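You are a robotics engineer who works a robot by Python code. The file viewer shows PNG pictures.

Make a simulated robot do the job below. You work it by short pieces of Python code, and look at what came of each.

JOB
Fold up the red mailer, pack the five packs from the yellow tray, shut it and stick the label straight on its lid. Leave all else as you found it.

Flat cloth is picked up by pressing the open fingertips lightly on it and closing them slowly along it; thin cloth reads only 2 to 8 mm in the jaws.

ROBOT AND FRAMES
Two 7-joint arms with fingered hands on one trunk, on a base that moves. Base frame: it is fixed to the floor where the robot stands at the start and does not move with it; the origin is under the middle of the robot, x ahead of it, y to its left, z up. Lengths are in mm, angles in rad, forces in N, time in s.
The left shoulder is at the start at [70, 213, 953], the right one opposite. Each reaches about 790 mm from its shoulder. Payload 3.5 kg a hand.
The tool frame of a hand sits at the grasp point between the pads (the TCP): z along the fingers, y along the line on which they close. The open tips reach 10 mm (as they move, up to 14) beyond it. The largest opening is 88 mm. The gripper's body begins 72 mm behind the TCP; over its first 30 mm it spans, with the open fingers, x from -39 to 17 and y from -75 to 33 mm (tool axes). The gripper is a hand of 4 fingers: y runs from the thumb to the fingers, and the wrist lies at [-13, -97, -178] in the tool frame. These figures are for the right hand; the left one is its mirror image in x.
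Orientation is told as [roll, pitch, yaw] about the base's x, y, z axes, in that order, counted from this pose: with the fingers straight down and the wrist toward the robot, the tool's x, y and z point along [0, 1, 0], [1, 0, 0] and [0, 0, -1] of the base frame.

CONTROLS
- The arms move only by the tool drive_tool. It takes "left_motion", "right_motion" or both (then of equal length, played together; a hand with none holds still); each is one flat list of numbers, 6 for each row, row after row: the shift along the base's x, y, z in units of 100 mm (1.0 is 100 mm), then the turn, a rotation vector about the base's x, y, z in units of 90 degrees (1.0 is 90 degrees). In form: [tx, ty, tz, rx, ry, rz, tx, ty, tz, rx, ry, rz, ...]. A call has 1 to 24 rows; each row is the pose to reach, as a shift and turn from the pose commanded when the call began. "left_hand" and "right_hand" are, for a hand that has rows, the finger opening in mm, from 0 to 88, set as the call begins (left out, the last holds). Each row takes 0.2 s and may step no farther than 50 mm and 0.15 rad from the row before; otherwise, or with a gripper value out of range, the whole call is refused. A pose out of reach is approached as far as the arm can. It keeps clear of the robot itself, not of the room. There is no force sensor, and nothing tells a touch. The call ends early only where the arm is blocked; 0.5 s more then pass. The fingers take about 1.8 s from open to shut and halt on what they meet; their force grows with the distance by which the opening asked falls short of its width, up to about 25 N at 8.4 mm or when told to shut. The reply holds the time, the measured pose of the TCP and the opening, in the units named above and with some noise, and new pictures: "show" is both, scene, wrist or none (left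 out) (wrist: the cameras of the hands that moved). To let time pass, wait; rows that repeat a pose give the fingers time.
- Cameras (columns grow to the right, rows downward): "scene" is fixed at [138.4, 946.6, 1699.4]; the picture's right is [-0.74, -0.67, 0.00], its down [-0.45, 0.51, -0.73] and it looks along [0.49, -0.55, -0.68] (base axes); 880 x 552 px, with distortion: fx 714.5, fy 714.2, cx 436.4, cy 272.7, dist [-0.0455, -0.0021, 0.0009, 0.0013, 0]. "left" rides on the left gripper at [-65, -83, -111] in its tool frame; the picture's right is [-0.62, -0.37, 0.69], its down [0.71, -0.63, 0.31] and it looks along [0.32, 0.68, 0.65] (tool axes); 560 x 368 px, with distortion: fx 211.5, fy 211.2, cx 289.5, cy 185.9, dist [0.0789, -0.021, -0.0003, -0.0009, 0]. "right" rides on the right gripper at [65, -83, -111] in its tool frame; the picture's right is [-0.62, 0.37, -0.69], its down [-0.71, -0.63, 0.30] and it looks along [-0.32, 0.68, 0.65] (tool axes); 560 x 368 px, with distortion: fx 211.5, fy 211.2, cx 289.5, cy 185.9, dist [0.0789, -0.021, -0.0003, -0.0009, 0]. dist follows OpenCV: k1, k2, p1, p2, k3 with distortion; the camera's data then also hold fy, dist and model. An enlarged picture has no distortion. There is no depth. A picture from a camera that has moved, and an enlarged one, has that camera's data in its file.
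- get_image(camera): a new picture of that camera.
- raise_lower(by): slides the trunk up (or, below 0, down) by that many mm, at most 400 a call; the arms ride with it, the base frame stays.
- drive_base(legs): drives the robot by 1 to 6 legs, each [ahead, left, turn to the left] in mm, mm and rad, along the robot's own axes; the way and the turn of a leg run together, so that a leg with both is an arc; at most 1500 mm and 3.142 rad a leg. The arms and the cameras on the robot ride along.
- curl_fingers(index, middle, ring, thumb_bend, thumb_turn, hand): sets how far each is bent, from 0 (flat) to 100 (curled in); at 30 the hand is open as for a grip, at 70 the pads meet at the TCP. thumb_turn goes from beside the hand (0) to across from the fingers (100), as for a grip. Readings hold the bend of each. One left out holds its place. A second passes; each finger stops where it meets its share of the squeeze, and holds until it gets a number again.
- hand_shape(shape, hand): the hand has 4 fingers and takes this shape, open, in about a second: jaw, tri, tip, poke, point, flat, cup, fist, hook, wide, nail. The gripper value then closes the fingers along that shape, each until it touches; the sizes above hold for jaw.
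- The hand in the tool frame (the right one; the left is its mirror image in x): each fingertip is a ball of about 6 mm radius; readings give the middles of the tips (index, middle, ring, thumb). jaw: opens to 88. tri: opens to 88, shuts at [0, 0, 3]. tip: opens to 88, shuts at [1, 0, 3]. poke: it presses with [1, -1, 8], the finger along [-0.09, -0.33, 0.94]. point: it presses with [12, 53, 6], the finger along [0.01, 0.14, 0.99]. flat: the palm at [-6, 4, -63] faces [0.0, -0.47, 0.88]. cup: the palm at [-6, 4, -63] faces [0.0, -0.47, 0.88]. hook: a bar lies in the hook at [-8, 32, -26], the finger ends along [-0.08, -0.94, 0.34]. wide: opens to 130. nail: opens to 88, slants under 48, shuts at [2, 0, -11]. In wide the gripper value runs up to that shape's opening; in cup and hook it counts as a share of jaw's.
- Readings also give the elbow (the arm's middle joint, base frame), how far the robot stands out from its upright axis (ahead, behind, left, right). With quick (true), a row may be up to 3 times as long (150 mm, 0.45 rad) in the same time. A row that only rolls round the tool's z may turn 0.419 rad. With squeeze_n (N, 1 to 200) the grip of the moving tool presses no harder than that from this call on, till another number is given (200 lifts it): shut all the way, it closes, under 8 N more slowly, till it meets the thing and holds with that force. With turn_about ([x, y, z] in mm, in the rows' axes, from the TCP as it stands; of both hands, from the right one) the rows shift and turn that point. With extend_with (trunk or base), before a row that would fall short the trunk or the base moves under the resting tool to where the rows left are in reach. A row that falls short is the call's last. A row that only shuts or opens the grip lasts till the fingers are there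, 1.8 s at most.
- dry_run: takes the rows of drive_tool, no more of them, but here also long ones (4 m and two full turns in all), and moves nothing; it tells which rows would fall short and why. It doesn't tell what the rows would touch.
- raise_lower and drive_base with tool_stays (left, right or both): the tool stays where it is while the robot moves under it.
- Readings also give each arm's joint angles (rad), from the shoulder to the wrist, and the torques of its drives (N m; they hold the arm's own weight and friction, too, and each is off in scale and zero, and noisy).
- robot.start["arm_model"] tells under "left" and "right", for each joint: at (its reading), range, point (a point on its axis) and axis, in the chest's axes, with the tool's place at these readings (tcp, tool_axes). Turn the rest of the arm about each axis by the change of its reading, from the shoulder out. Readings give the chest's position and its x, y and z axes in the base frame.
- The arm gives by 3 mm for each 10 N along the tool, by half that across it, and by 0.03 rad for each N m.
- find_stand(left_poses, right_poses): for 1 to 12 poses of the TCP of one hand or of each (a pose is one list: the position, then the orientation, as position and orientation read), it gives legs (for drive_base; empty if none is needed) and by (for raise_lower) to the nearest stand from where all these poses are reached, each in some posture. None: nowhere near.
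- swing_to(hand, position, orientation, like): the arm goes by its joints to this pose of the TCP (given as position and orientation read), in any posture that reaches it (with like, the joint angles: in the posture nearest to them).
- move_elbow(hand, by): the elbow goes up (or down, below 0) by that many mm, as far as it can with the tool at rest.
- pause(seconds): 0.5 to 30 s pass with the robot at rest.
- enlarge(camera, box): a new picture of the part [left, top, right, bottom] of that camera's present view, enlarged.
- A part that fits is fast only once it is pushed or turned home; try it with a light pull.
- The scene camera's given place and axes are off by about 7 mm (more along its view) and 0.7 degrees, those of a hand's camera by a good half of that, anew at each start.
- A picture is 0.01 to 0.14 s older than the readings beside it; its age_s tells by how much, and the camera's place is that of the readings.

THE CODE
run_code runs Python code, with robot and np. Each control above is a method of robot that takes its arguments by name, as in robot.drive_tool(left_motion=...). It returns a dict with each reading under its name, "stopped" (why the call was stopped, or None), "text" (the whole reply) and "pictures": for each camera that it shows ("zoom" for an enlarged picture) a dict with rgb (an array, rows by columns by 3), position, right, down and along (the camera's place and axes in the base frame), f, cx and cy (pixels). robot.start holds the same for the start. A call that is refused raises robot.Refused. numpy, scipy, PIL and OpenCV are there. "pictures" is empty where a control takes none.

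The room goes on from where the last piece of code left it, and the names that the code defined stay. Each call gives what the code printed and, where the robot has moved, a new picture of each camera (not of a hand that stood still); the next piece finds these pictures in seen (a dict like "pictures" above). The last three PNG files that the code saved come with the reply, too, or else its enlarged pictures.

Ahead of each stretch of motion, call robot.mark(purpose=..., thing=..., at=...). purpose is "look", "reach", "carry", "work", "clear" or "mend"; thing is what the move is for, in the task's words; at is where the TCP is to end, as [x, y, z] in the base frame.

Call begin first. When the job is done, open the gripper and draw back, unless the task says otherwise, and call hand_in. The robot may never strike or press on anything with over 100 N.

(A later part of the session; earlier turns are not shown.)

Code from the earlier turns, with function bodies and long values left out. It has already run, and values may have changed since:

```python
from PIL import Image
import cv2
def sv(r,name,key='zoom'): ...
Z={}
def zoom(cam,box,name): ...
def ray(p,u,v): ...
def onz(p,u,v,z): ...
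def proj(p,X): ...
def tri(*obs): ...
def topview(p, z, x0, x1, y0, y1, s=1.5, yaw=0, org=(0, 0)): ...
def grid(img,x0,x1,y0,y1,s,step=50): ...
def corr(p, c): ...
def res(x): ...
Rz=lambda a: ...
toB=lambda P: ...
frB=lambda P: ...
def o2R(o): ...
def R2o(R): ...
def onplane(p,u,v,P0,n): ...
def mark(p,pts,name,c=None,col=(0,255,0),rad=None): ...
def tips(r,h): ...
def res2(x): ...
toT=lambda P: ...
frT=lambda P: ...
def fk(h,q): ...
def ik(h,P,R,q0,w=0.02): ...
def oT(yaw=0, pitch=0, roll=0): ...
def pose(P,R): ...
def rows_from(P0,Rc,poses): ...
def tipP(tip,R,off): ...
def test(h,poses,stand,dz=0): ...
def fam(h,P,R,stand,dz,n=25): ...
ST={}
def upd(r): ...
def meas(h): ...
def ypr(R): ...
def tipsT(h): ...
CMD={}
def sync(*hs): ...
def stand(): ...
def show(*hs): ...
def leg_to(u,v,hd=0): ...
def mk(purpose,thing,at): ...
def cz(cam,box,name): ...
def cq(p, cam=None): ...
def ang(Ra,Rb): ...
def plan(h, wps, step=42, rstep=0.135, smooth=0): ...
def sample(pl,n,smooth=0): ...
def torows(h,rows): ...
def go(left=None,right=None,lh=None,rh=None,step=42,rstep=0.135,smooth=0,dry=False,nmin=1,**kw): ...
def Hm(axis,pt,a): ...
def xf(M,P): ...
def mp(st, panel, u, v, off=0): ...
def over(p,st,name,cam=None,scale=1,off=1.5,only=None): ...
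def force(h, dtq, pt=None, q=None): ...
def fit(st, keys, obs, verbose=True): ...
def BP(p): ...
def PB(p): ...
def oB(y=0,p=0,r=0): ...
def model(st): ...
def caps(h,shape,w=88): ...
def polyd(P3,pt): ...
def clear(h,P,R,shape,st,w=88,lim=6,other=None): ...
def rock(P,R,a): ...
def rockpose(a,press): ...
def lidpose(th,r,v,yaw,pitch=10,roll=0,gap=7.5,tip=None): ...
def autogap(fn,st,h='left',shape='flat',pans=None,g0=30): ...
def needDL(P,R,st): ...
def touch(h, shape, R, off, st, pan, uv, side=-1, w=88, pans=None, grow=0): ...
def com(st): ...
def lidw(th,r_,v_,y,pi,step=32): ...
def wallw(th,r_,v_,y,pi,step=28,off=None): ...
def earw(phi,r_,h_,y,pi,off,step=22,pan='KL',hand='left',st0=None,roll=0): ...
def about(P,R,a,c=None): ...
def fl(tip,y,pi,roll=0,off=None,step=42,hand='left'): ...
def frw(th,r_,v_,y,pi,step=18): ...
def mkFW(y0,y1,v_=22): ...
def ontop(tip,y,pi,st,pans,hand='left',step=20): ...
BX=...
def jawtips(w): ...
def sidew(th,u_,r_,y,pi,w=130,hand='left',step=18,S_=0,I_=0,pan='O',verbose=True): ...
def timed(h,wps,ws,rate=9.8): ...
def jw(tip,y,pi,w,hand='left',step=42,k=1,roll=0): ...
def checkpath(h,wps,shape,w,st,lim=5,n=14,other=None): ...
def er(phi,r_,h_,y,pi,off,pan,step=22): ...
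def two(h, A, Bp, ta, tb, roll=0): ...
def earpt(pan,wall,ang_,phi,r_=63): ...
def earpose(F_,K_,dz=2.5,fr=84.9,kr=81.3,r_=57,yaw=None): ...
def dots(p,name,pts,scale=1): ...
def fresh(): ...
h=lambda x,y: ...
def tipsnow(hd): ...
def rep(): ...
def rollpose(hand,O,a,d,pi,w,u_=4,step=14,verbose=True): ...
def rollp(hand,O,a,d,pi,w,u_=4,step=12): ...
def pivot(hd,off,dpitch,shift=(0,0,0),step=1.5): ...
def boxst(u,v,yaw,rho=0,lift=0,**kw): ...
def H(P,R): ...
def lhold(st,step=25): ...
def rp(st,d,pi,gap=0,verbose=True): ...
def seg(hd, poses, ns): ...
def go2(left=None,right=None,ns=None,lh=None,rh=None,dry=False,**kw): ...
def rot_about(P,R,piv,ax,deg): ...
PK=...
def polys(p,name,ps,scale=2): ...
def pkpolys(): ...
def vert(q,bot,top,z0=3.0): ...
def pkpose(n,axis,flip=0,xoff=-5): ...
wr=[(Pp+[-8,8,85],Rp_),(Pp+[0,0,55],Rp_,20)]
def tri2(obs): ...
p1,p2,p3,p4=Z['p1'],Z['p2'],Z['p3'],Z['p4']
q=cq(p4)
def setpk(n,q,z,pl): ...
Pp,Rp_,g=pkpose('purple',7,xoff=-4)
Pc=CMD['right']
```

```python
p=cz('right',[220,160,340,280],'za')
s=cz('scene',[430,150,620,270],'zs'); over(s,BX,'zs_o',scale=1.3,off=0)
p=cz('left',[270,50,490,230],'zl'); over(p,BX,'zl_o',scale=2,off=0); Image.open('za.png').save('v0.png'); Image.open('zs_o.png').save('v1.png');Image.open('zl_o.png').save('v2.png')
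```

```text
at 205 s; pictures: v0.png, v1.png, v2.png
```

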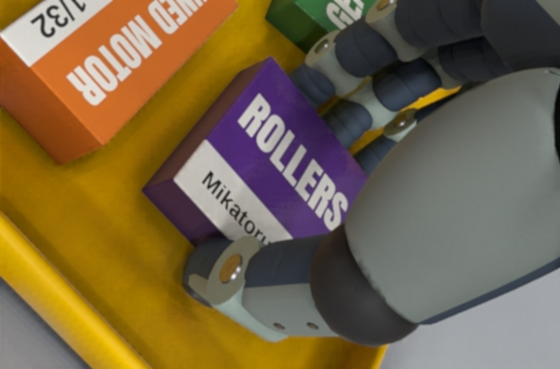

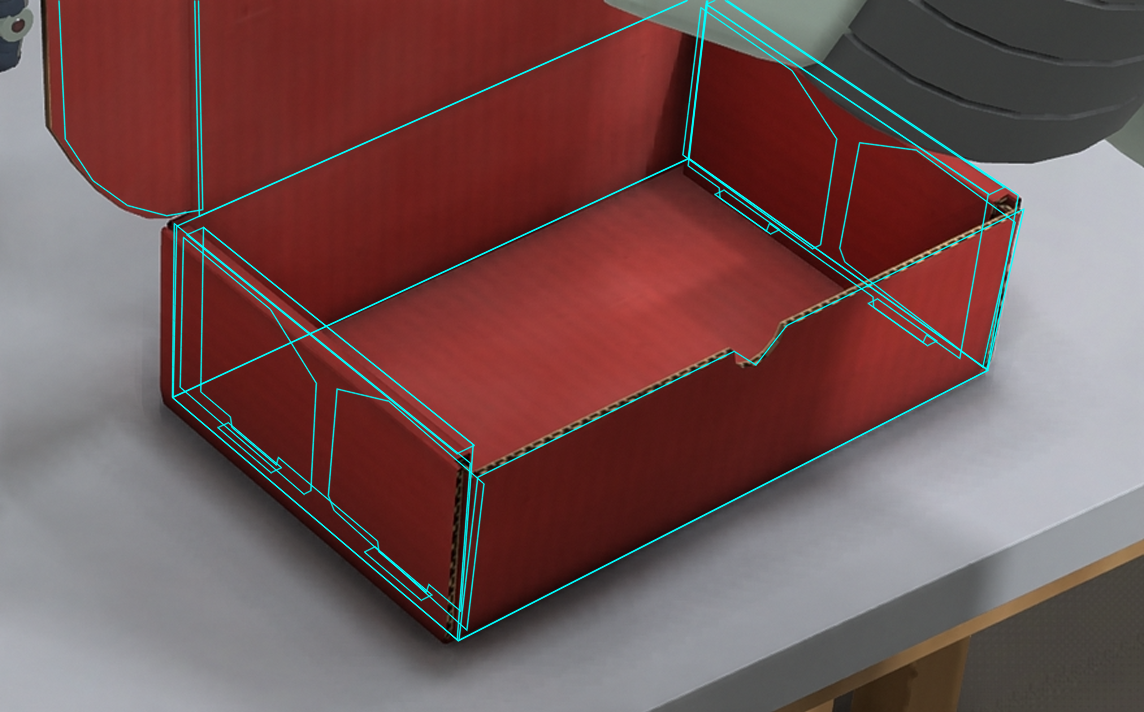

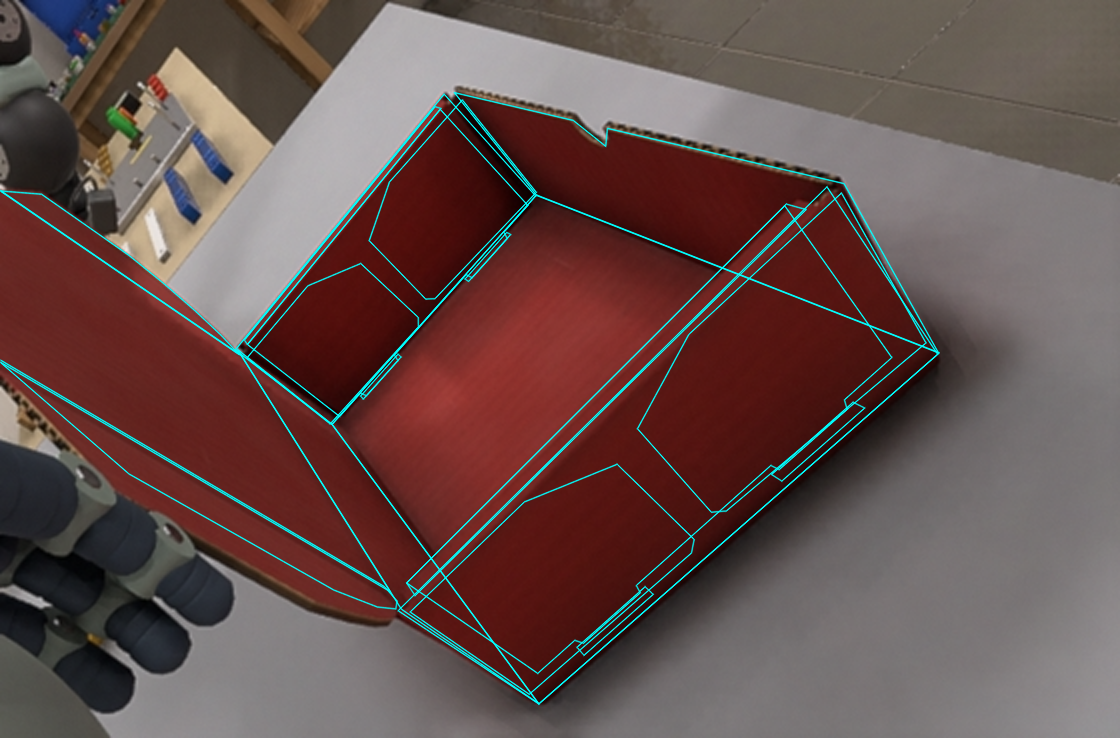

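```python
BX.update(v=-82.3,DL=7)
def carry(n,place,xoff,wz=16.3,dry=False,w=45):
    P0,R0_=CMD['right']; y0=ypr(R0_)[0]; R=oB(90); Pq=BP([*place,wz])-R@[xoff,0,0]
    ym=lambda f:oT(y0+(90+BX['yaw']-y0)*f)
    top=np.r_[Pq[:2],104]
    wr=[(P0+[0,0,16],R0_,14),(P0+[-25,8,60],ym(0.1)),(np.array([45,-345,108.]),ym(0.65)),(BP([-15,-215,110]),ym(0.95)),(BP([min(PB(Pq)[0],-5),-130,110]),R)]
    wr+=[(top-Rz(np.radians(BX['yaw']))@[0,14,-4],R),(np.r_[Pq[:2],84],R),(Pq+[0,0,12],R,30),(Pq,R,8)]
    checkpath('right',wr,'jaw',w,BX,lim=5,n=40)
    if dry: return go(right=wr,dry=True)
    mk('carry',n+' pack, into the red mailer',Pq)
    go(right=wr,step=47,rstep=0.145,smooth=1); show('right'); print(PB(tipsT('right')).round(1).tolist())
if carry('purple',(-40,58),-4,dry=True,w=40):
    carry('purple',(-40,58),-4,w=40)
```

```text
right 39 [-44.   58.   16.3] {'index/base': 2, 'middle/base': 2, 'thumb/base': 2, 'middle/table': 4, 'thumb/table': 4}
23 rows: every row is in reach
right 39 [-44.   58.   16.3] {'index/base': 2, 'middle/base': 2, 'thumb/base': 2, 'middle/table': 4, 'thumb/table': 4}
right P [-63.5 -24.7  15.7] ypr [93.5 -0.2  0.1] err [ 1.5  2.7 -0.6] rot [-0.2  0.1 -0.3] w 37.9 elbow [   6.1 -317.3  408.6]
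   tips [[-69.5, 0.4, 12.4], [-55.4, 1.2, 12.0], [-41.8, 0.6, 15.8], [-61.6, -51.7, 14.4]] tq [14.17, -0.89, 4.74, 0.39, -0.86, 0.02, 0.15]
[[-46.6, 86.0, 12.4], [-32.5, 85.8, 12.0], [-18.9, 84.3, 15.8], [-42.1, 33.5, 14.4]]
at 210 s; pictures: scene, right
```

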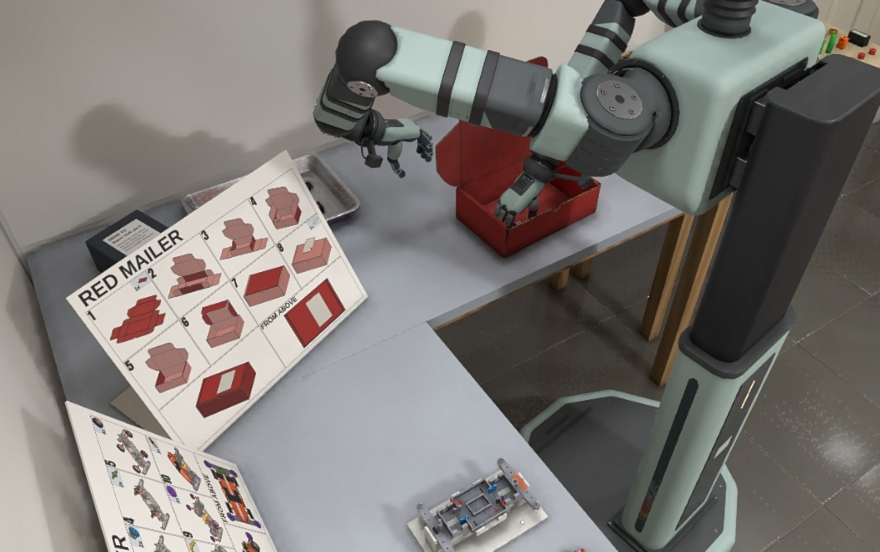

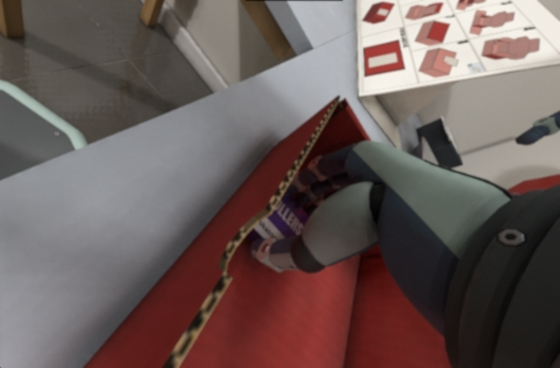

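```python
def release(wopen,dz=-1.5,thing='pack'):
    P0,R0_=CMD['right']; top=np.r_[P0[:2],100]
    mk('clear',thing,top)
    go2(right=[(P0+[0,0,dz],R0_),(P0+[0,0,dz+1],R0_),(P0+[0,0,20],R0_),(top,R0_)],ns=[1,1,1,2],rh=wopen)
def fetch(n,axis,xoff,extra=14,yshift=0,wz=18.3,stop=None,dry=False):
    Pp,Rp_,g=pkpose(n,axis,xoff=xoff); Pp=Pp+Rp_@[0,yshift,0]; y1=ypr(Rp_)[0]; y0=90+BX['yaw']; ym=lambda f:oT(y0+(y1-y0)*f)
    wr=[(BP([min(PB(CMD['right'][0])[0],-5),-130,106]),oB(90)),(BP([-12,-215,108]),ym(0.05)),(np.array([50,-345,105.]),ym(0.35)),(Pp+[-20,0,75],ym(0.95)),(Pp+[0,0,45],Rp_)]
    if not stop: wr+=[(Pp+[0,0,wz+9],Rp_,20),(Pp+[0,0,wz],Rp_,7)]
    checkpath('right',wr,'jaw',g+extra,BX,lim=4,n=40)
    if dry: return go(right=wr,dry=True)
    mk('reach',n+' pack',Pp+[0,0,wz])
    go(right=wr,rh=g+extra,step=47,rstep=0.145,smooth=1); show('right'); return Pp,Rp_,g
def grip():
    go2(right=[CMD['right']],ns=[5],rh=0,squeeze_n=10); print('w',ST['right_gripper_width'],ST['right_fingertips'])
release(52,thing='purple pack')
if fetch('blue',37,-5,dry=True):
    fetch('blue',37,-5); grip(); p=cz('right',[190,130,360,300],'za')
```

```text
blue centre [ 241.6 -300.2] yaw 37.6 grip 54.5 other 64.7
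17 rows: every row is in reach
blue centre [ 241.6 -300.2] yaw 37.6 grip 54.5 other 64.7
right P [ 239.2 -295.3   17.8] ypr [37.4 -0.   0.1] err [ 0.7  1.  -0.5] rot [ 0.   0.  -0.2] w 66.9 elbow [ -17.3 -450.6  411.6]
   tips [[268.7, -266.6, 14.3], [276.7, -278.2, 14.7], [284.8, -289.8, 17.5], [206.9, -319.6, 16.3]] tq [16.43, -0.48, 3.71, -2.36, -0.86, 0.29, 0.1]
w 47.9 [[5.2, 30.5, 2.9], [-9.6, 31.5, 2.8], [-23.1, 31.7, 0.0], [0.2, -30.2, 2.3]]
at 217 s; pictures: scene, right, za.png
```

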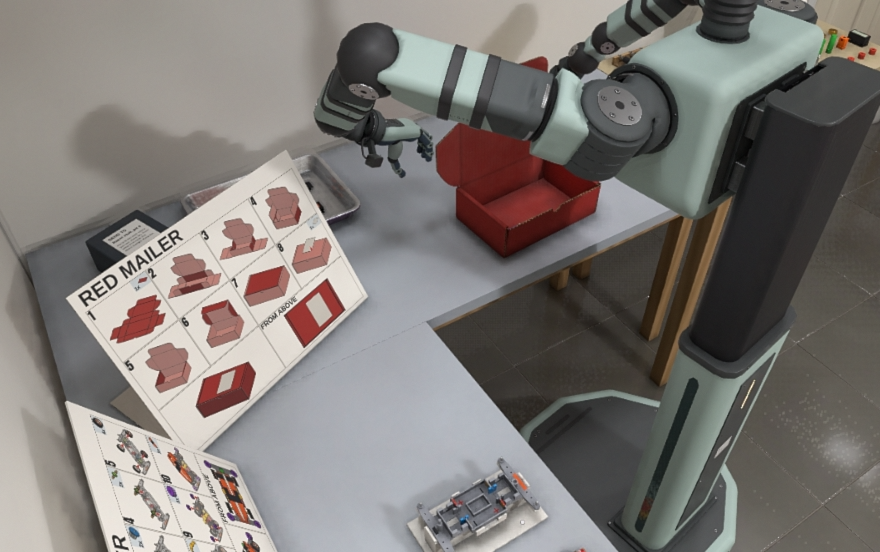

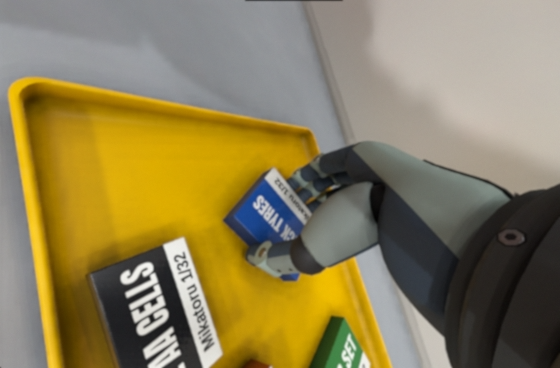

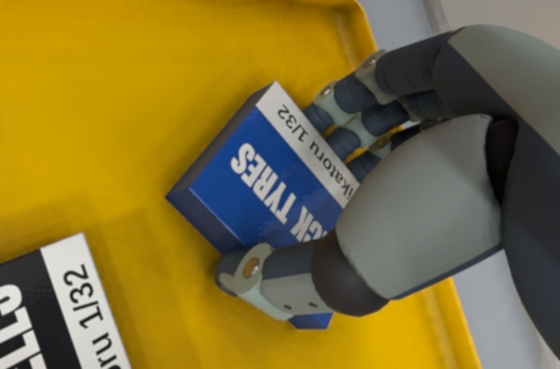

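```python
za=Z['za']
print(tri2([(za,(275,81)),(p3,(290,44)),(p1,h(660,73))]),tri2([(za,(165,196)),(p3,(217,144)),(p1,h(555,238))]),tri2([(za,(187,188)),(p3,(236,134)),(p1,h(588,225))]))
print(tipsT('right').round(1))
```

```text
(array([ 242.9, -258.5,   17.9]), [1.7, 1.4, 0.6]) (array([ 204.7, -289.7,   -0.9]), [1.6, 1.7, 1.5]) (array([ 207.1, -289.7,    8.7]), [1.6, 1.1, 1.7])
[[ 260.2 -273.    15. ]
 [ 270.  -284.1   15.1]
 [ 278.3 -294.7   17.9]
 [ 215.  -313.8   15.6]]
at 217 s; pictures: none, as the robot has not moved
```

```python
P0,R0_=CMD['right']
mk('mend','blue pack, gripped lower',P0-[0,0,3.5])
go2(right=[(P0,R0_),(P0-[0,0,3.6],R0_)],ns=[1,2],rh=61); show('right')
grip(); p=cz('right',[190,130,360,300],'za')
```

```text
right P [ 239.7 -295.8   15. ] ypr [37.4  0.1  0. ] err [1.1 0.5 0.3] rot [ 0.1 -0.1 -0.2] w 60.5 elbow [ -18.6 -449.7  409.6]
   tips [[266.6, -269.3, 12.1], [274.2, -281.6, 12.7], [282.8, -291.5, 14.3], [210.7, -318.4, 12.4]] tq [15.49, -0.47, 3.19, -1.9, -0.68, 0.16, 0.07]
w 48.4 [[5.3, 29.7, 2.9], [-8.8, 30.0, 2.9], [-22.7, 30.3, -0.2], [0.3, -31.3, 2.9]]
at 221 s; pictures: scene, za.png
```

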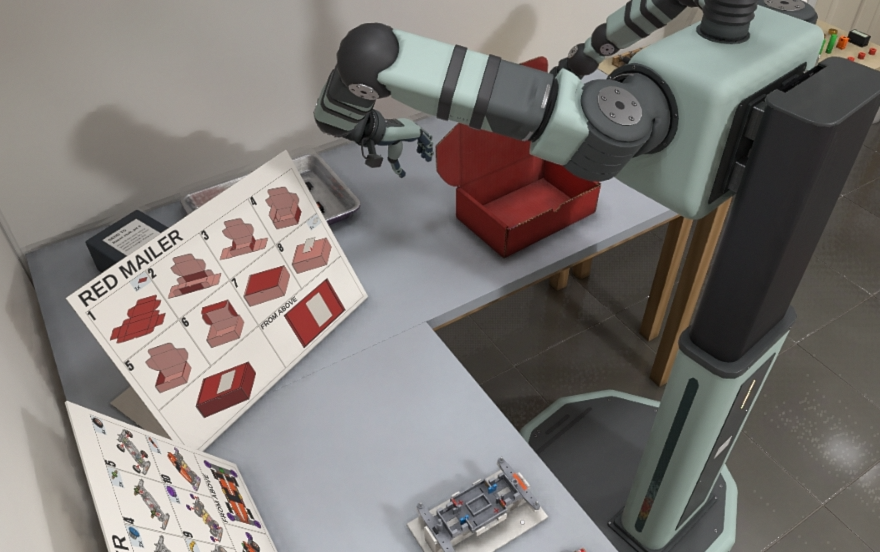

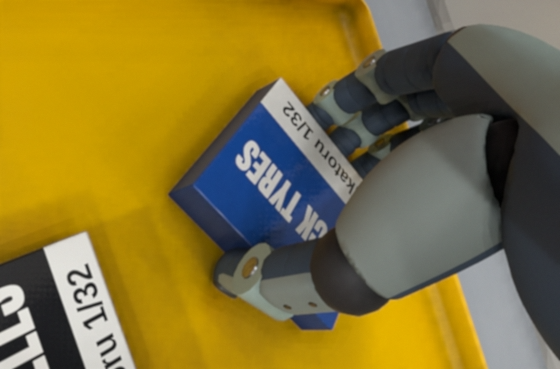

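```python
def carry(n,place,xoff,wz=15.2,dry=False,w=45,yb=90):
    P0,R0_=CMD['right']; y0=ypr(R0_)[0]; R=oB(yb); Pq=BP([*place,wz])-R@[xoff,0,0]
    ym=lambda f:oT(y0+(yb+BX['yaw']-y0)*f)
    top=np.r_[Pq[:2],104]
    wr=[(P0+[0,0,16],R0_,14),(P0+[-25,-8 if P0[1]>-330 else 8,60],ym(0.1)),(np.array([45,-345,108.]),ym(0.65)),(BP([-15,-215,110]),ym(0.95)),(BP([min(PB(Pq)[0],-5),-130,110]),R)]
    wr+=[(top-Rz(np.radians(BX['yaw']))@[0,10,-4],R),(np.r_[Pq[:2],84],R),(Pq+[0,0,12],R,30),(Pq,R,8)]
    if dry:
        checkpath('right',wr,'jaw',w,BX,lim=8,n=40); return go(right=wr,dry=True)
    mk('carry',n+' pack, into the red mailer',Pq)
    go(right=wr,step=47,rstep=0.145,smooth=1); show('right'); print(PB(tipsT('right')).round(1).tolist(),PB(toT(ST['right_elbow'])))
if carry('blue',(27,50),-5,dry=True,w=49,yb=80):
    carry('blue',(27,50),-5,w=49,yb=80)
```

```text
right 38 [22.1 50.9 18.9] {'index/base': 5, 'middle/base': 4, 'thumb/base': 5, 'index/table': 8, 'middle/table': 7, 'thumb/table': 8}
right 39 [22.1 50.9 15.2] {'index/base': 1, 'middle/base': 1, 'ring/base': 4, 'thumb/base': 1, 'index/table': 4, 'middle/table': 4, 'ring/table': 7, 'thumb/table': 4}
19 rows: every row is in reach
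right P [  0.7 -29.5  14.1] ypr [83.7  0.1 -0.2] err [-0.6  0.6 -1.1] rot [ 0.  -0.2 -0.1] w 47.8 elbow [   7.9 -319.3  417.4]
   tips [[-1.2, 0.6, 11.2], [12.8, -0.6, 11.3], [27.1, -2.9, 13.1], [-2.3, -60.4, 11.5]] tq [14.75, -1.23, 4.27, -0.2, -0.65, 0.13, 0.13]
[[21.5, 81.7, 11.2], [35.5, 79.5, 11.3], [49.6, 76.3, 13.1], [16.4, 20.8, 11.5]] [   9.5 -238.2  417.4]
at 225 s; pictures: scene, right
```

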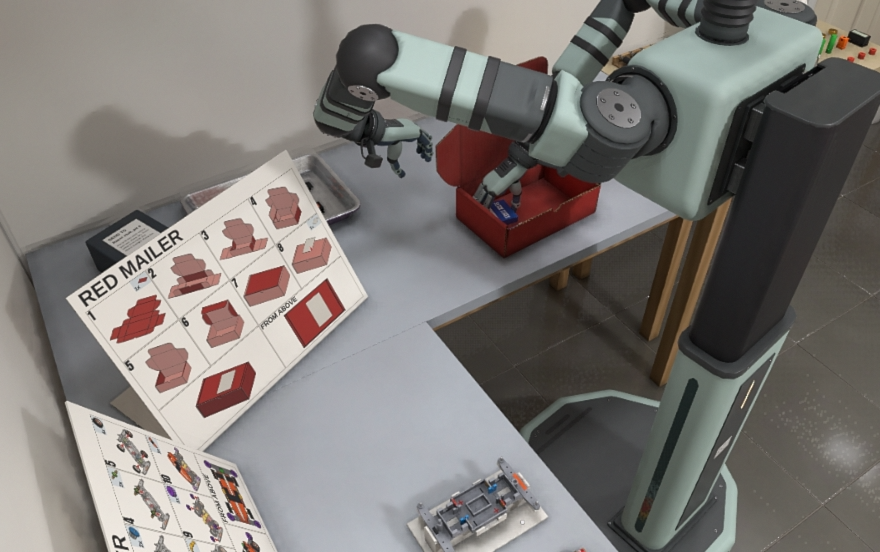

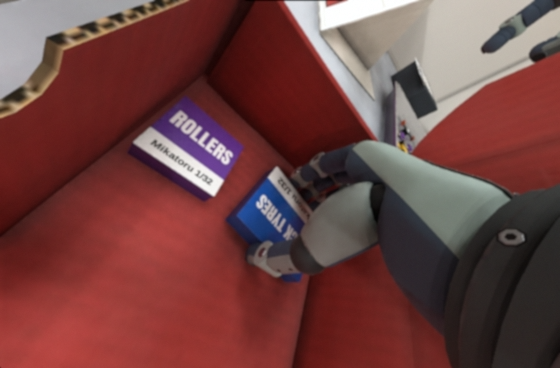

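```python
q=cq(p4)
for n,z,pl in (('far outer',17,[(672,0),(738,105)]),('far inner top',17,[(655,0),(722,115)]),('far foot',4,[(628,0),(690,105)]),('right outer',17,[(618,560),(555,690)]),('right inner',17,[(600,565),(545,675)]),('right foot',4,[(560,570),(510,650)])):
    print(n,[onz(q,*h(*px),z).round(1).tolist() for px in pl])
Image.fromarray(cv2.resize(p4['rgb'][0:130,240:420],None,fx=5,fy=5,interpolation=cv2.INTER_CUBIC)).save('v1.png')
sv=CMD['right']
for ax in (20,-70,110):
    Pp,Rp_,g=pkpose('green',ax,xoff=-5); y1=ypr(Rp_)[0]; y0=84; ym=lambda f:oT(y0+(y1-y0)*f)
    wr=[(np.r_[sv[0][:2],100],sv[1]),(BP([-5,-130,106]),ym(0)),(BP([-12,-215,108]),ym(0.05)),(np.array([50,-345,105.]),ym(0.35)),(np.array([160,-400,95.]),ym(0.7)),(Pp+[-20,0,75],ym(0.95)),(Pp+[0,0,45],Rp_),(Pp+[0,0,15],Rp_)]
    go(right=wr,dry=True)
```

```text
far outer [[327.5, -391.0, 17.0], [326.0, -433.4, 17.0]]
far inner top [[318.9, -387.5, 17.0], [314.3, -431.2, 17.0]]
far foot [[324.8, -382.7, 4.0], [320.5, -424.3, 4.0]]
right outer [[178.1, -481.5, 17.0], [148.3, -483.3, 17.0]]
right inner [[173.8, -477.8, 17.0], [148.9, -479.4, 17.0]]
right foot [[172.4, -477.6, 4.0], [151.9, -477.2, 4.0]]
green centre [ 265.8 -413.8] yaw 20.2 grip 57.8 other 43.9
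18 rows: every row is in reach
green centre [ 265.8 -413.8] yaw -67.9 grip 43.9 other 57.8
28 rows: every row is in reach
green centre [ 265.8 -413.8] yaw 112.1 grip 43.9 other 57.8
17 rows: right hand would fall short: row 15, 16, 17 (row 15: the arm is stretched; short by 15.0 mm and 0.017 rad; no clear posture reaches the last pose from here; it does with the base 100.0 mm ahead and 0.0 to the left and the trunk moved by -150.0; with extend_with the robot looks for a place from which the rows are in reach)
at 225 s; pictures: scene, v1.png
```

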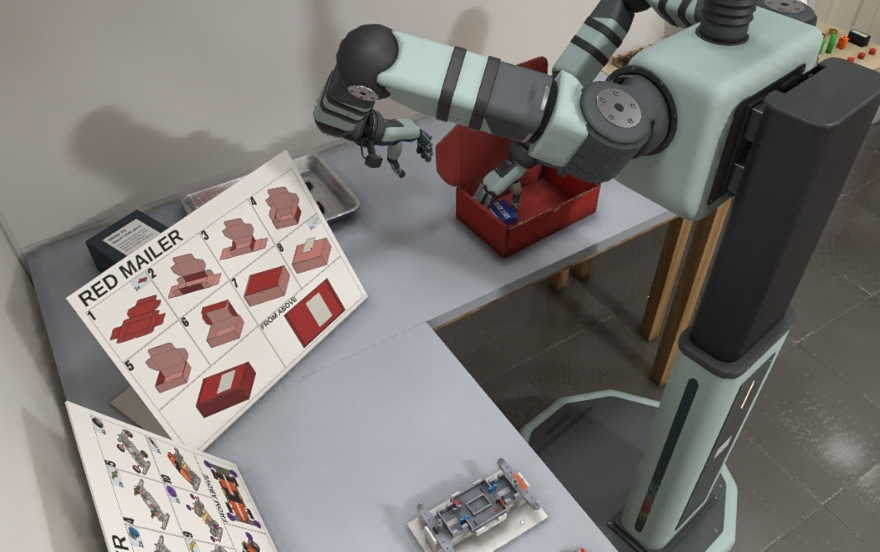

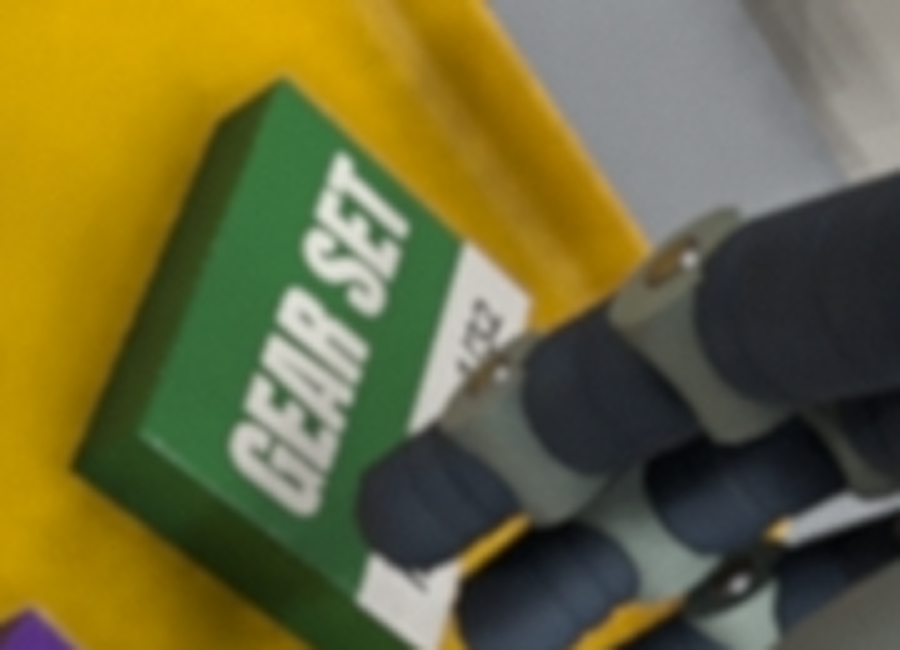

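```python
print([onz(q,*px,4).round(1).tolist() for px in [(312,0),(355,61)]],[onz(q,*px,17).round(1).tolist() for px in [(337,0),(370,50)]])
def fetch(n,axis,xoff,extra=14,yshift=0,wz=15.8,stop=None,dry=False):
    Pp,Rp_,g=pkpose(n,axis,xoff=xoff); Pp=Pp+Rp_@[0,yshift,0]; y1=ypr(Rp_)[0]; y0=ypr(CMD['right'][1])[0]; ym=lambda f:oT(y0+(y1-y0)*f)
    wr=[(BP([min(PB(CMD['right'][0])[0],-5),-130,106]),ym(0)),(BP([-12,-215,108]),ym(0.05)),(np.array([50,-345,105.]),ym(0.35)),(Pp+[-20,0,75],ym(0.95)),(Pp+[0,0,42],Rp_,30)]
    if not stop: wr+=[(Pp+[0,0,wz+9],Rp_,20),(Pp+[0,0,wz],Rp_,7)]
    if dry:
        checkpath('right',wr,'jaw',g+extra,BX,lim=4,n=40); return go(right=wr,dry=True)
    mk('reach',n+' pack',Pp+[0,0,wz])
    go(right=wr,rh=g+extra,step=47,rstep=0.145,smooth=1); show('right'); return Pp,Rp_,g
release(62,dz=0,thing='blue pack')
if fetch('green',20,-4,extra=10,stop=True,dry=True):
    Pp,Rp_,g=fetch('green',20,-4,extra=10,stop=True); p=cz('right',[200,130,380,310],'za'); polys(p,'za_o',pkpolys())
    dots(p,'za_o',[(np.r_[t[:2],12],(0,255,255),6) for t in tipsT('right')],2)
```

```text
[[322.9, -382.1, 4.0], [324.9, -434.4, 4.0]] [[328.7, -391.7, 17.0], [328.9, -433.1, 17.0]]
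green centre [ 265.8 -413.8] yaw 20.2 grip 57.8 other 43.9
16 rows: every row is in reach
green centre [ 265.8 -413.8] yaw 20.2 grip 57.8 other 43.9
right P [ 264.4 -411.5   40.8] ypr [19.9  0.2  0.2] err [-0.1 -1.5 -1.2] rot [ 0.2 -0.2 -0.3] w 66.8 elbow [ -34.5 -485.3  425.4]
   tips [[300.7, -393.7, 37.2], [304.1, -407.8, 37.9], [310.2, -419.1, 39.8], [225.6, -425.0, 39.3]] tq [15.68, -1.12, 3.35, -3.15, -0.87, 0.36, 0.08]
at 231 s; pictures: scene, right, za.png, za_o.png
```

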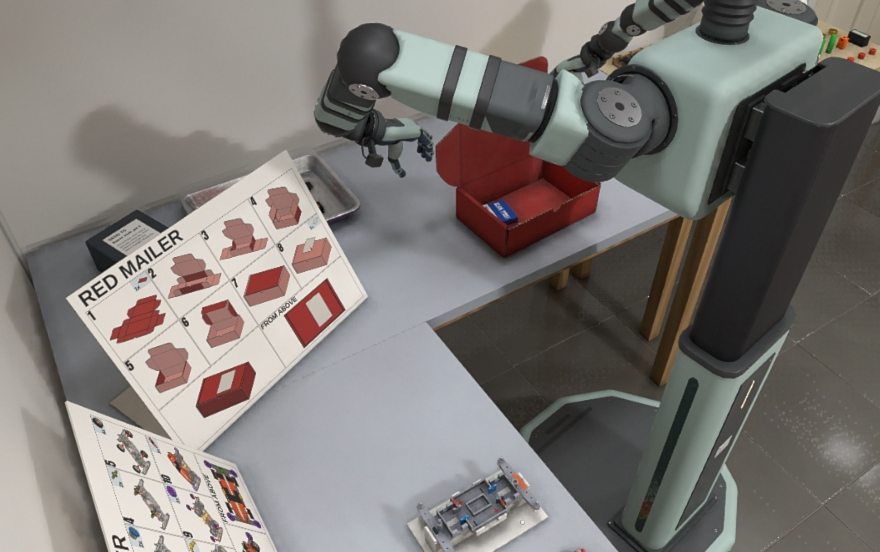

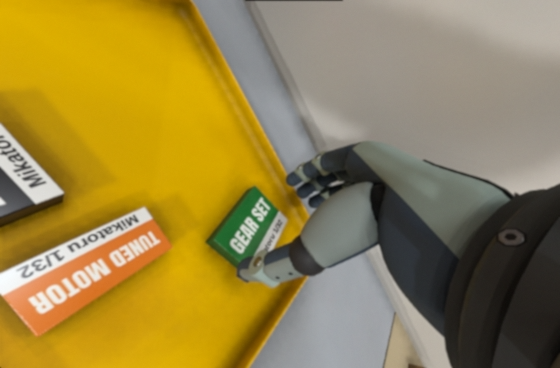

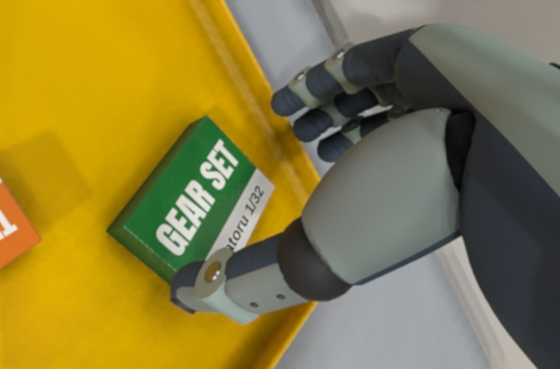

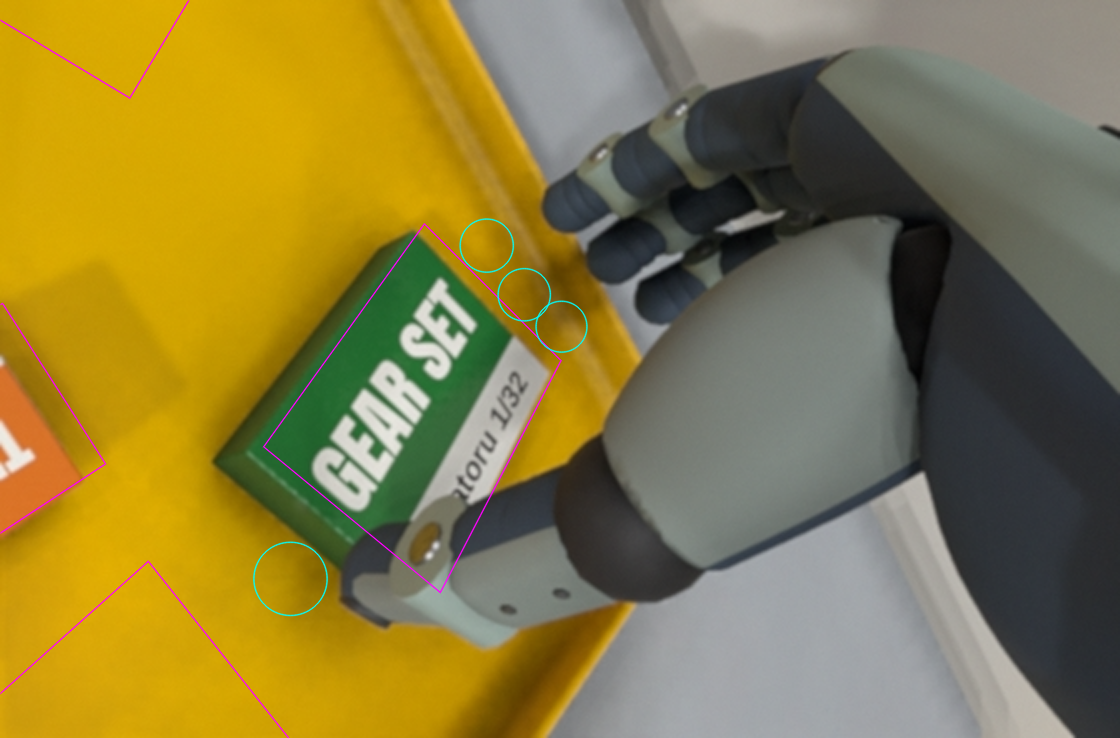

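```python
qa=cq(Z['za']); print([onz(qa,*px,15.3).round(1).tolist() for px in [(207,115),(275,186),(123,227)]],[onz(qa,*px,21).round(1).tolist() for px in [(42,240)]])
Pg=Pp+[-3,0.5,0]
mk('reach','green pack',Pg+[0,0,15])
go(right=[(Pg+[0,0,26],Rp_,14),(Pg+[0,0,15.6],Rp_,7)]); show('right'); grip(); p=cz('right',[190,130,360,300],'za')
```

```text
[[281.1, -383.5, 15.3], [296.9, -425.2, 15.3], [227.7, -403.4, 15.3]] [[203.6, -393.5, 21.0]]
right P [ 263.  -408.4   14.4] ypr [20.   0.2  0.1] err [ 1.6  1.1 -1.2] rot [ 0.2 -0.2 -0.2] w 66.8 elbow [ -33.3 -478.7  403.8]
   tips [[299.3, -390.6, 10.8], [302.7, -404.7, 11.5], [308.9, -416.0, 13.4], [224.3, -422.0, 12.9]] tq [15.7, -1.11, 3.0, -3.07, -0.73, 0.31, 0.13]
w 50.8 [[4.5, 30.1, 3.0], [-9.7, 31.2, 3.4], [-24.5, 31.3, 0.1], [0.5, -32.6, 2.5]]
at 234 s; pictures: scene, right, za.png
```

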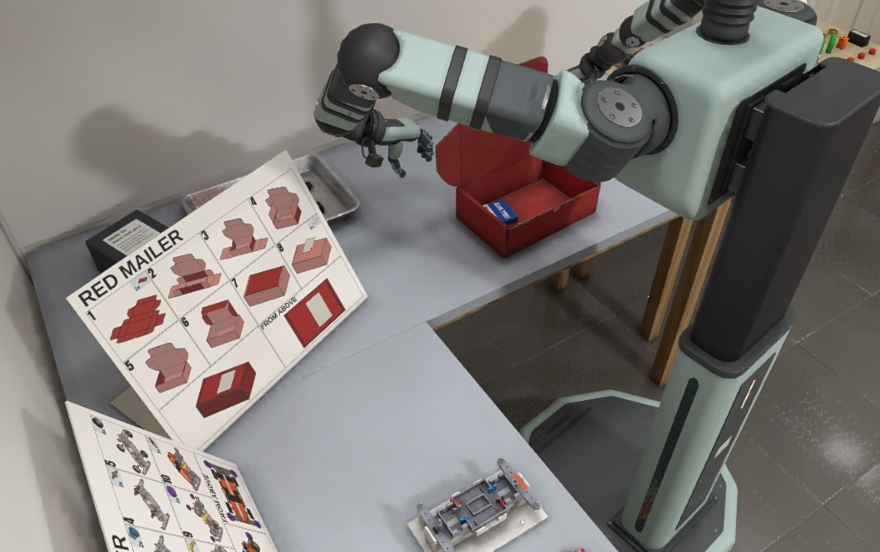

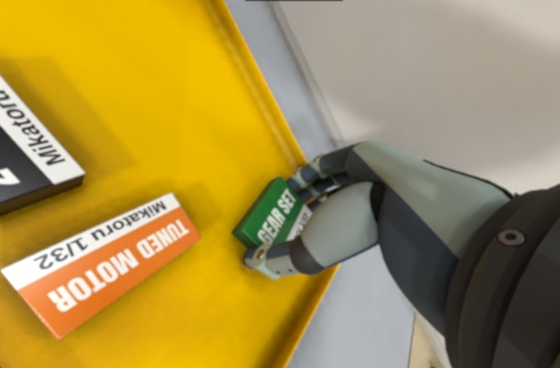

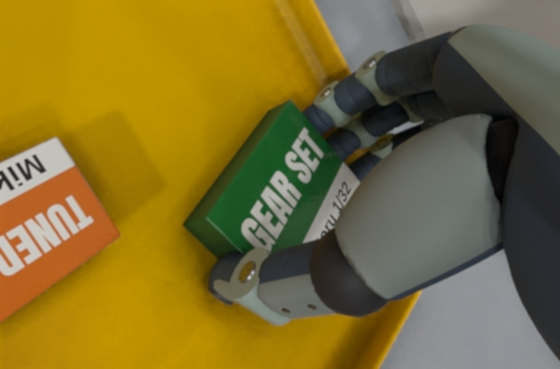

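```python
if carry('green',(25,-38),-5,dry=True,w=51,yb=80,wz=15):
    carry('green',(25,-38),-5,w=51,yb=80,wz=15)
```

```text
right 37 [ 20.1 -37.1  22.1] {'middle/base': 8}
right 38 [ 20.1 -37.1  18.6] {'index/base': 5, 'middle/base': 4, 'ring/base': 8, 'thumb/base': 5, 'index/table': 8, 'middle/table': 7, 'thumb/table': 8}
right 39 [ 20.1 -37.1  15. ] {'index/base': 1, 'middle/base': 1, 'ring/base': 4, 'thumb/base': 1, 'index/table': 4, 'middle/table': 4, 'ring/table': 7, 'thumb/table': 4}
18 rows: every row is in reach
right P [   5.7 -115.8   14.7] ypr [83.8 -0.  -0.2] err [ 0.5  2.2 -0.3] rot [-0.  -0.2  0. ] w 49.3 elbow [  -2.3 -399.   425.9]
   tips [[4.4, -85.4, 11.7], [17.8, -86.3, 11.3], [33.4, -87.3, 14.7], [1.6, -148.2, 12.9]] tq [13.2, -0.81, 3.87, -0.25, -0.94, -0.09, 0.06]
[[21.5, -4.5, 11.7], [34.8, -6.3, 11.3], [50.3, -8.3, 14.7], [14.5, -67.0, 12.9]] [  -6.1 -317.   425.9]
at 238 s; pictures: scene, right
```

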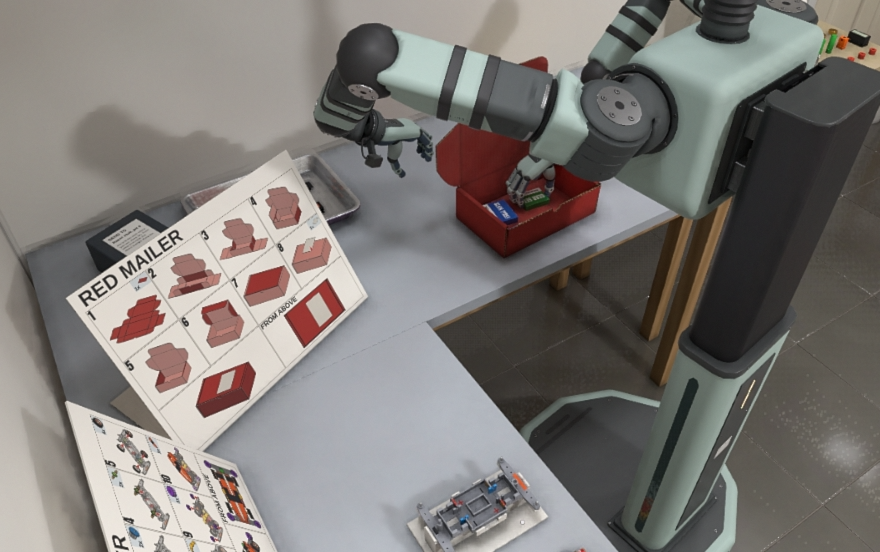

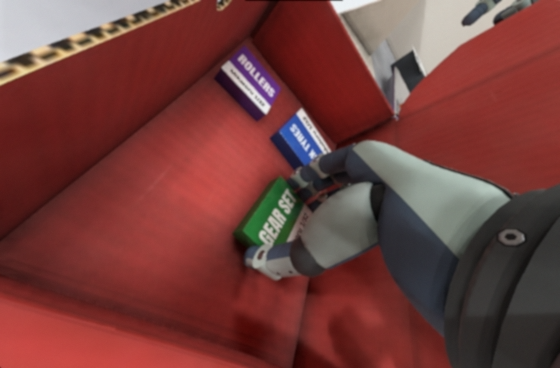

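```python
release(63,dz=-0.5,thing='green pack')
if fetch('black',98,-2,extra=8,yshift=1.5,stop=True,dry=True):
    Pp,Rp_,g=fetch('black',98,-2,extra=8,yshift=1.5,stop=True); p=cz('right',[170,130,370,330],'za'); polys(p,'za_o',pkpolys())
    dots(p,'za_o',[(np.r_[t[:2],13],(0,255,255),6) for t in tipsT('right')],2)
```

```text
black centre [ 161.  -322.6] yaw 97.9 grip 55.7 other 32.3
10 rows: every row is in reach
black centre [ 161.  -322.6] yaw 97.9 grip 55.7 other 32.3
right P [ 159.1 -319.    41.5] ypr [97.7  0.4  0.1] err [ 0.2  2.3 -0.5] rot [ 0.4  0.1 -0.2] w 62.2 elbow [ -23.1 -457.5  431.3]
   tips [[149.1, -282.9, 38.3], [162.8, -281.2, 39.3], [177.2, -278.1, 41.8], [164.8, -356.8, 38.7]] tq [15.96, -1.06, 2.94, -2.76, -0.58, -0.08, 0.09]
at 243 s; pictures: scene, right, za.png, za_o.png
```

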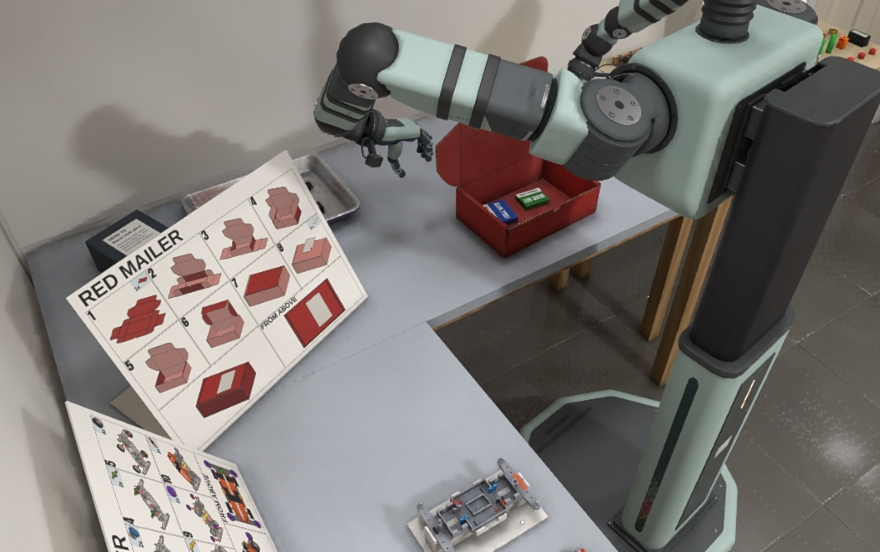

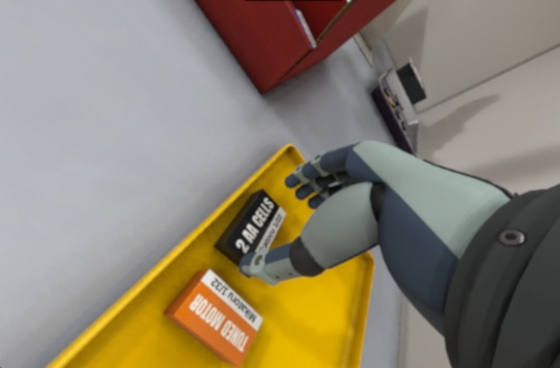

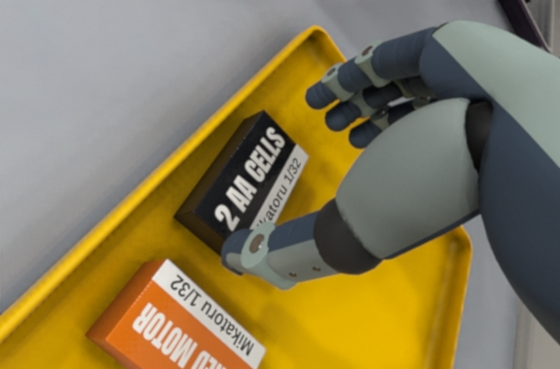

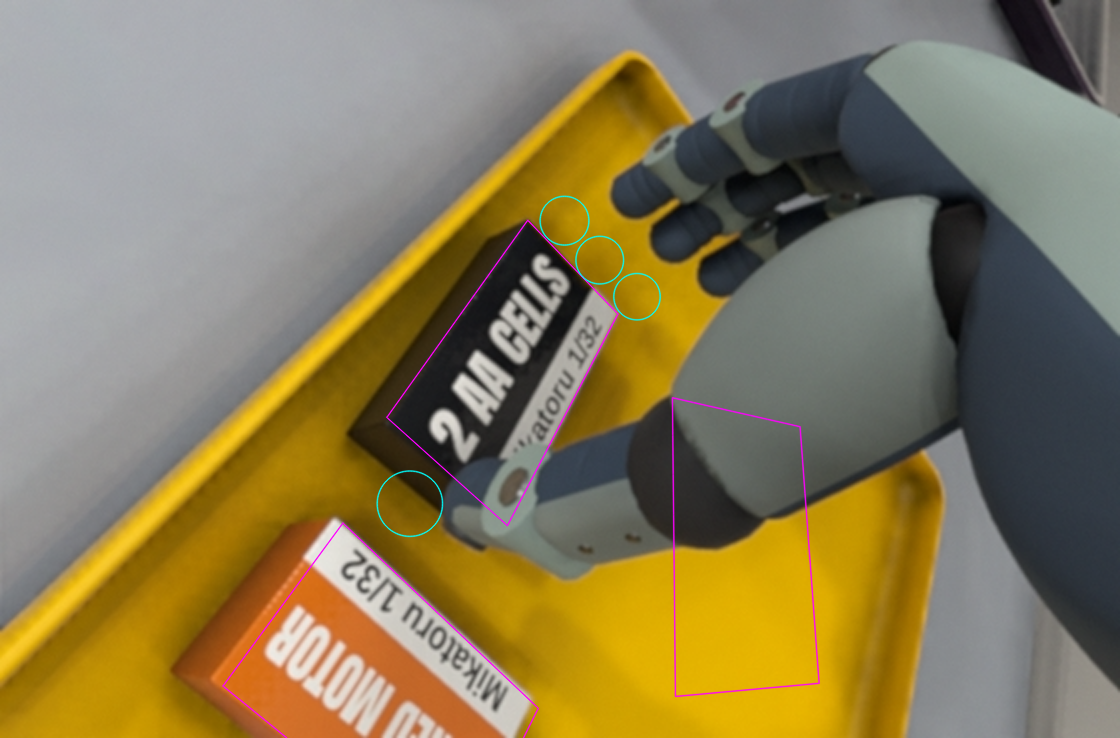

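```python
Pg=Pp+[0,-2.8,0]
mk('reach','black pack',Pg+[0,0,16])
go(right=[(Pg+[0,0,34],Rp_,9),(Pg+[0,0,16],Rp_,8)]); show('right'); grip(); p=cz('right',[170,130,360,320],'za')
```

```text
right P [ 159.8 -325.2   15.9] ypr [97.6  0.2  0.1] err [ 1.  -1.  -0.1] rot [ 0.2  0.1 -0.3] w 62.3 elbow [ -21.5 -452.   407.6]
   tips [[149.9, -289.1, 12.6], [163.6, -287.3, 13.5], [178.0, -284.3, 16.1], [165.4, -363.0, 13.2]] tq [15.61, -0.74, 2.79, -2.65, -0.72, -0.09, 0.11]
w 51.9 [[5.6, 33.1, 3.8], [-8.7, 32.9, 2.1], [-23.2, 27.4, -0.5], [1.2, -30.1, 3.2]]
at 246 s; pictures: scene, right, za.png
```

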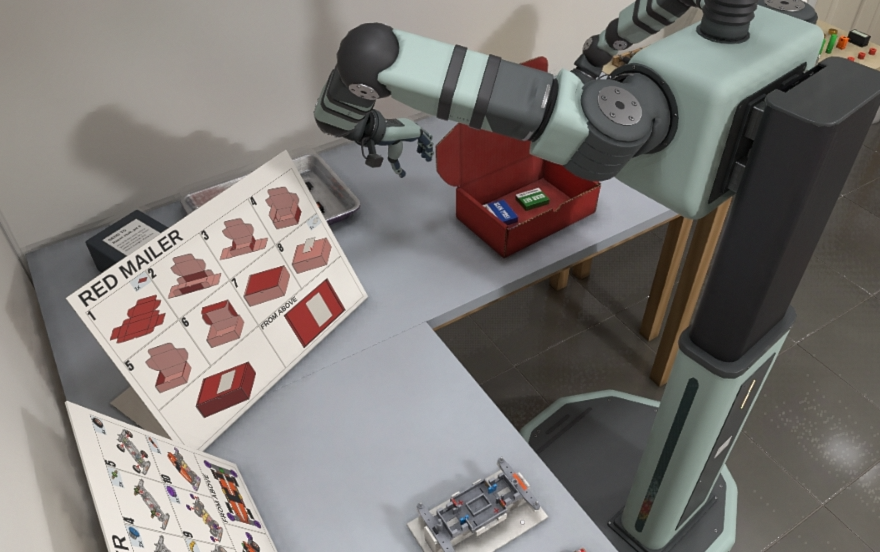

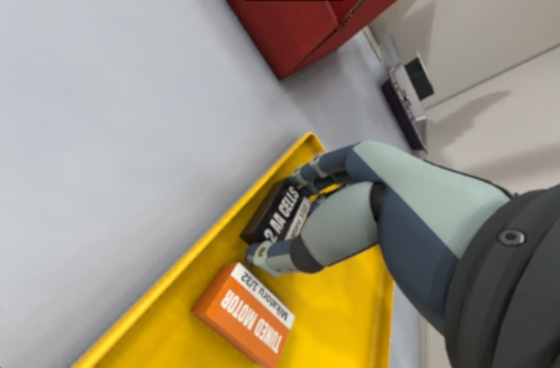

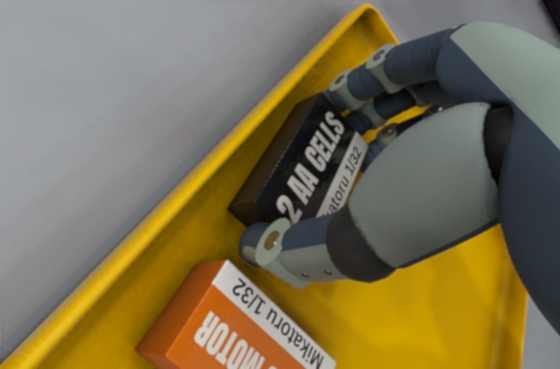

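```python
def carry(n,place,xoff,wz=15.2,dry=False,w=45,yb=90,yoff=0):
    P0,R0_=CMD['right']; y0=ypr(R0_)[0]; R=oB(yb); Pq=BP([*place,wz])-R@[xoff,yoff,0]
    ym=lambda f:oT(y0+(yb+BX['yaw']-y0)*f)
    top=np.r_[Pq[:2],105]
    wr=[(P0+[0,0,28],R0_,15),(P0+[-25,-8 if P0[1]>-330 else 8,68],ym(0.1)),(np.array([45,-345,110.]),ym(0.65)),(BP([-15,-215,112]),ym(0.95)),(BP([min(PB(Pq)[0],-5),-130,112]),R)]
    wr+=[(top-Rz(np.radians(BX['yaw']))@[0,8,-4],R),(np.r_[Pq[:2],84],R,35),(Pq+[0,0,14],R,30),(Pq,R,8)]
    if dry:
        checkpath('right',wr,'jaw',w,BX,lim=6,n=40); return go(right=wr,dry=True)
    mk('carry',n+' pack, into the red mailer',Pq)
    go(right=wr,step=47,rstep=0.145,smooth=1); show('right'); print(PB(tipsT('right')).round(1).tolist(),PB(toT(ST['right_elbow'])))
if carry('black',(-38,-9),-2,dry=True,w=51,wz=16,yoff=1.5):
    carry('black',(-38,-9),-2,w=51,wz=16,yoff=1.5)
```

```text
right 38 [-40.  -10.5  19.2] {'index/base': 5, 'middle/base': 5, 'thumb/base': 5}
right 39 [-40.  -10.5  16. ] {'index/base': 2, 'middle/base': 2, 'ring/base': 5, 'thumb/base': 2, 'index/table': 5, 'middle/table': 5, 'thumb/table': 5}
17 rows: every row is in reach
right P [-56.6 -92.7  15.3] ypr [93.7  0.1 -0.1] err [-0.1  2.7 -0.7] rot [ 0.1 -0.1 -0.1] w 50.2 elbow [   7.8 -371.5  423. ]
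   tips [[-64.6, -60.3, 10.9], [-50.1, -59.3, 13.3], [-35.3, -63.9, 15.9], [-57.5, -123.9, 13.4]] tq [12.84, -0.73, 3.59, 1.02, -0.87, 0.04, 0.07]
[[-45.8, 25.1, 10.9], [-31.2, 25.1, 13.3], [-16.7, 19.6, 15.9], [-42.9, -38.9, 13.4]] [   5.9 -290.3  423. ]
at 249 s; pictures: scene, right
```

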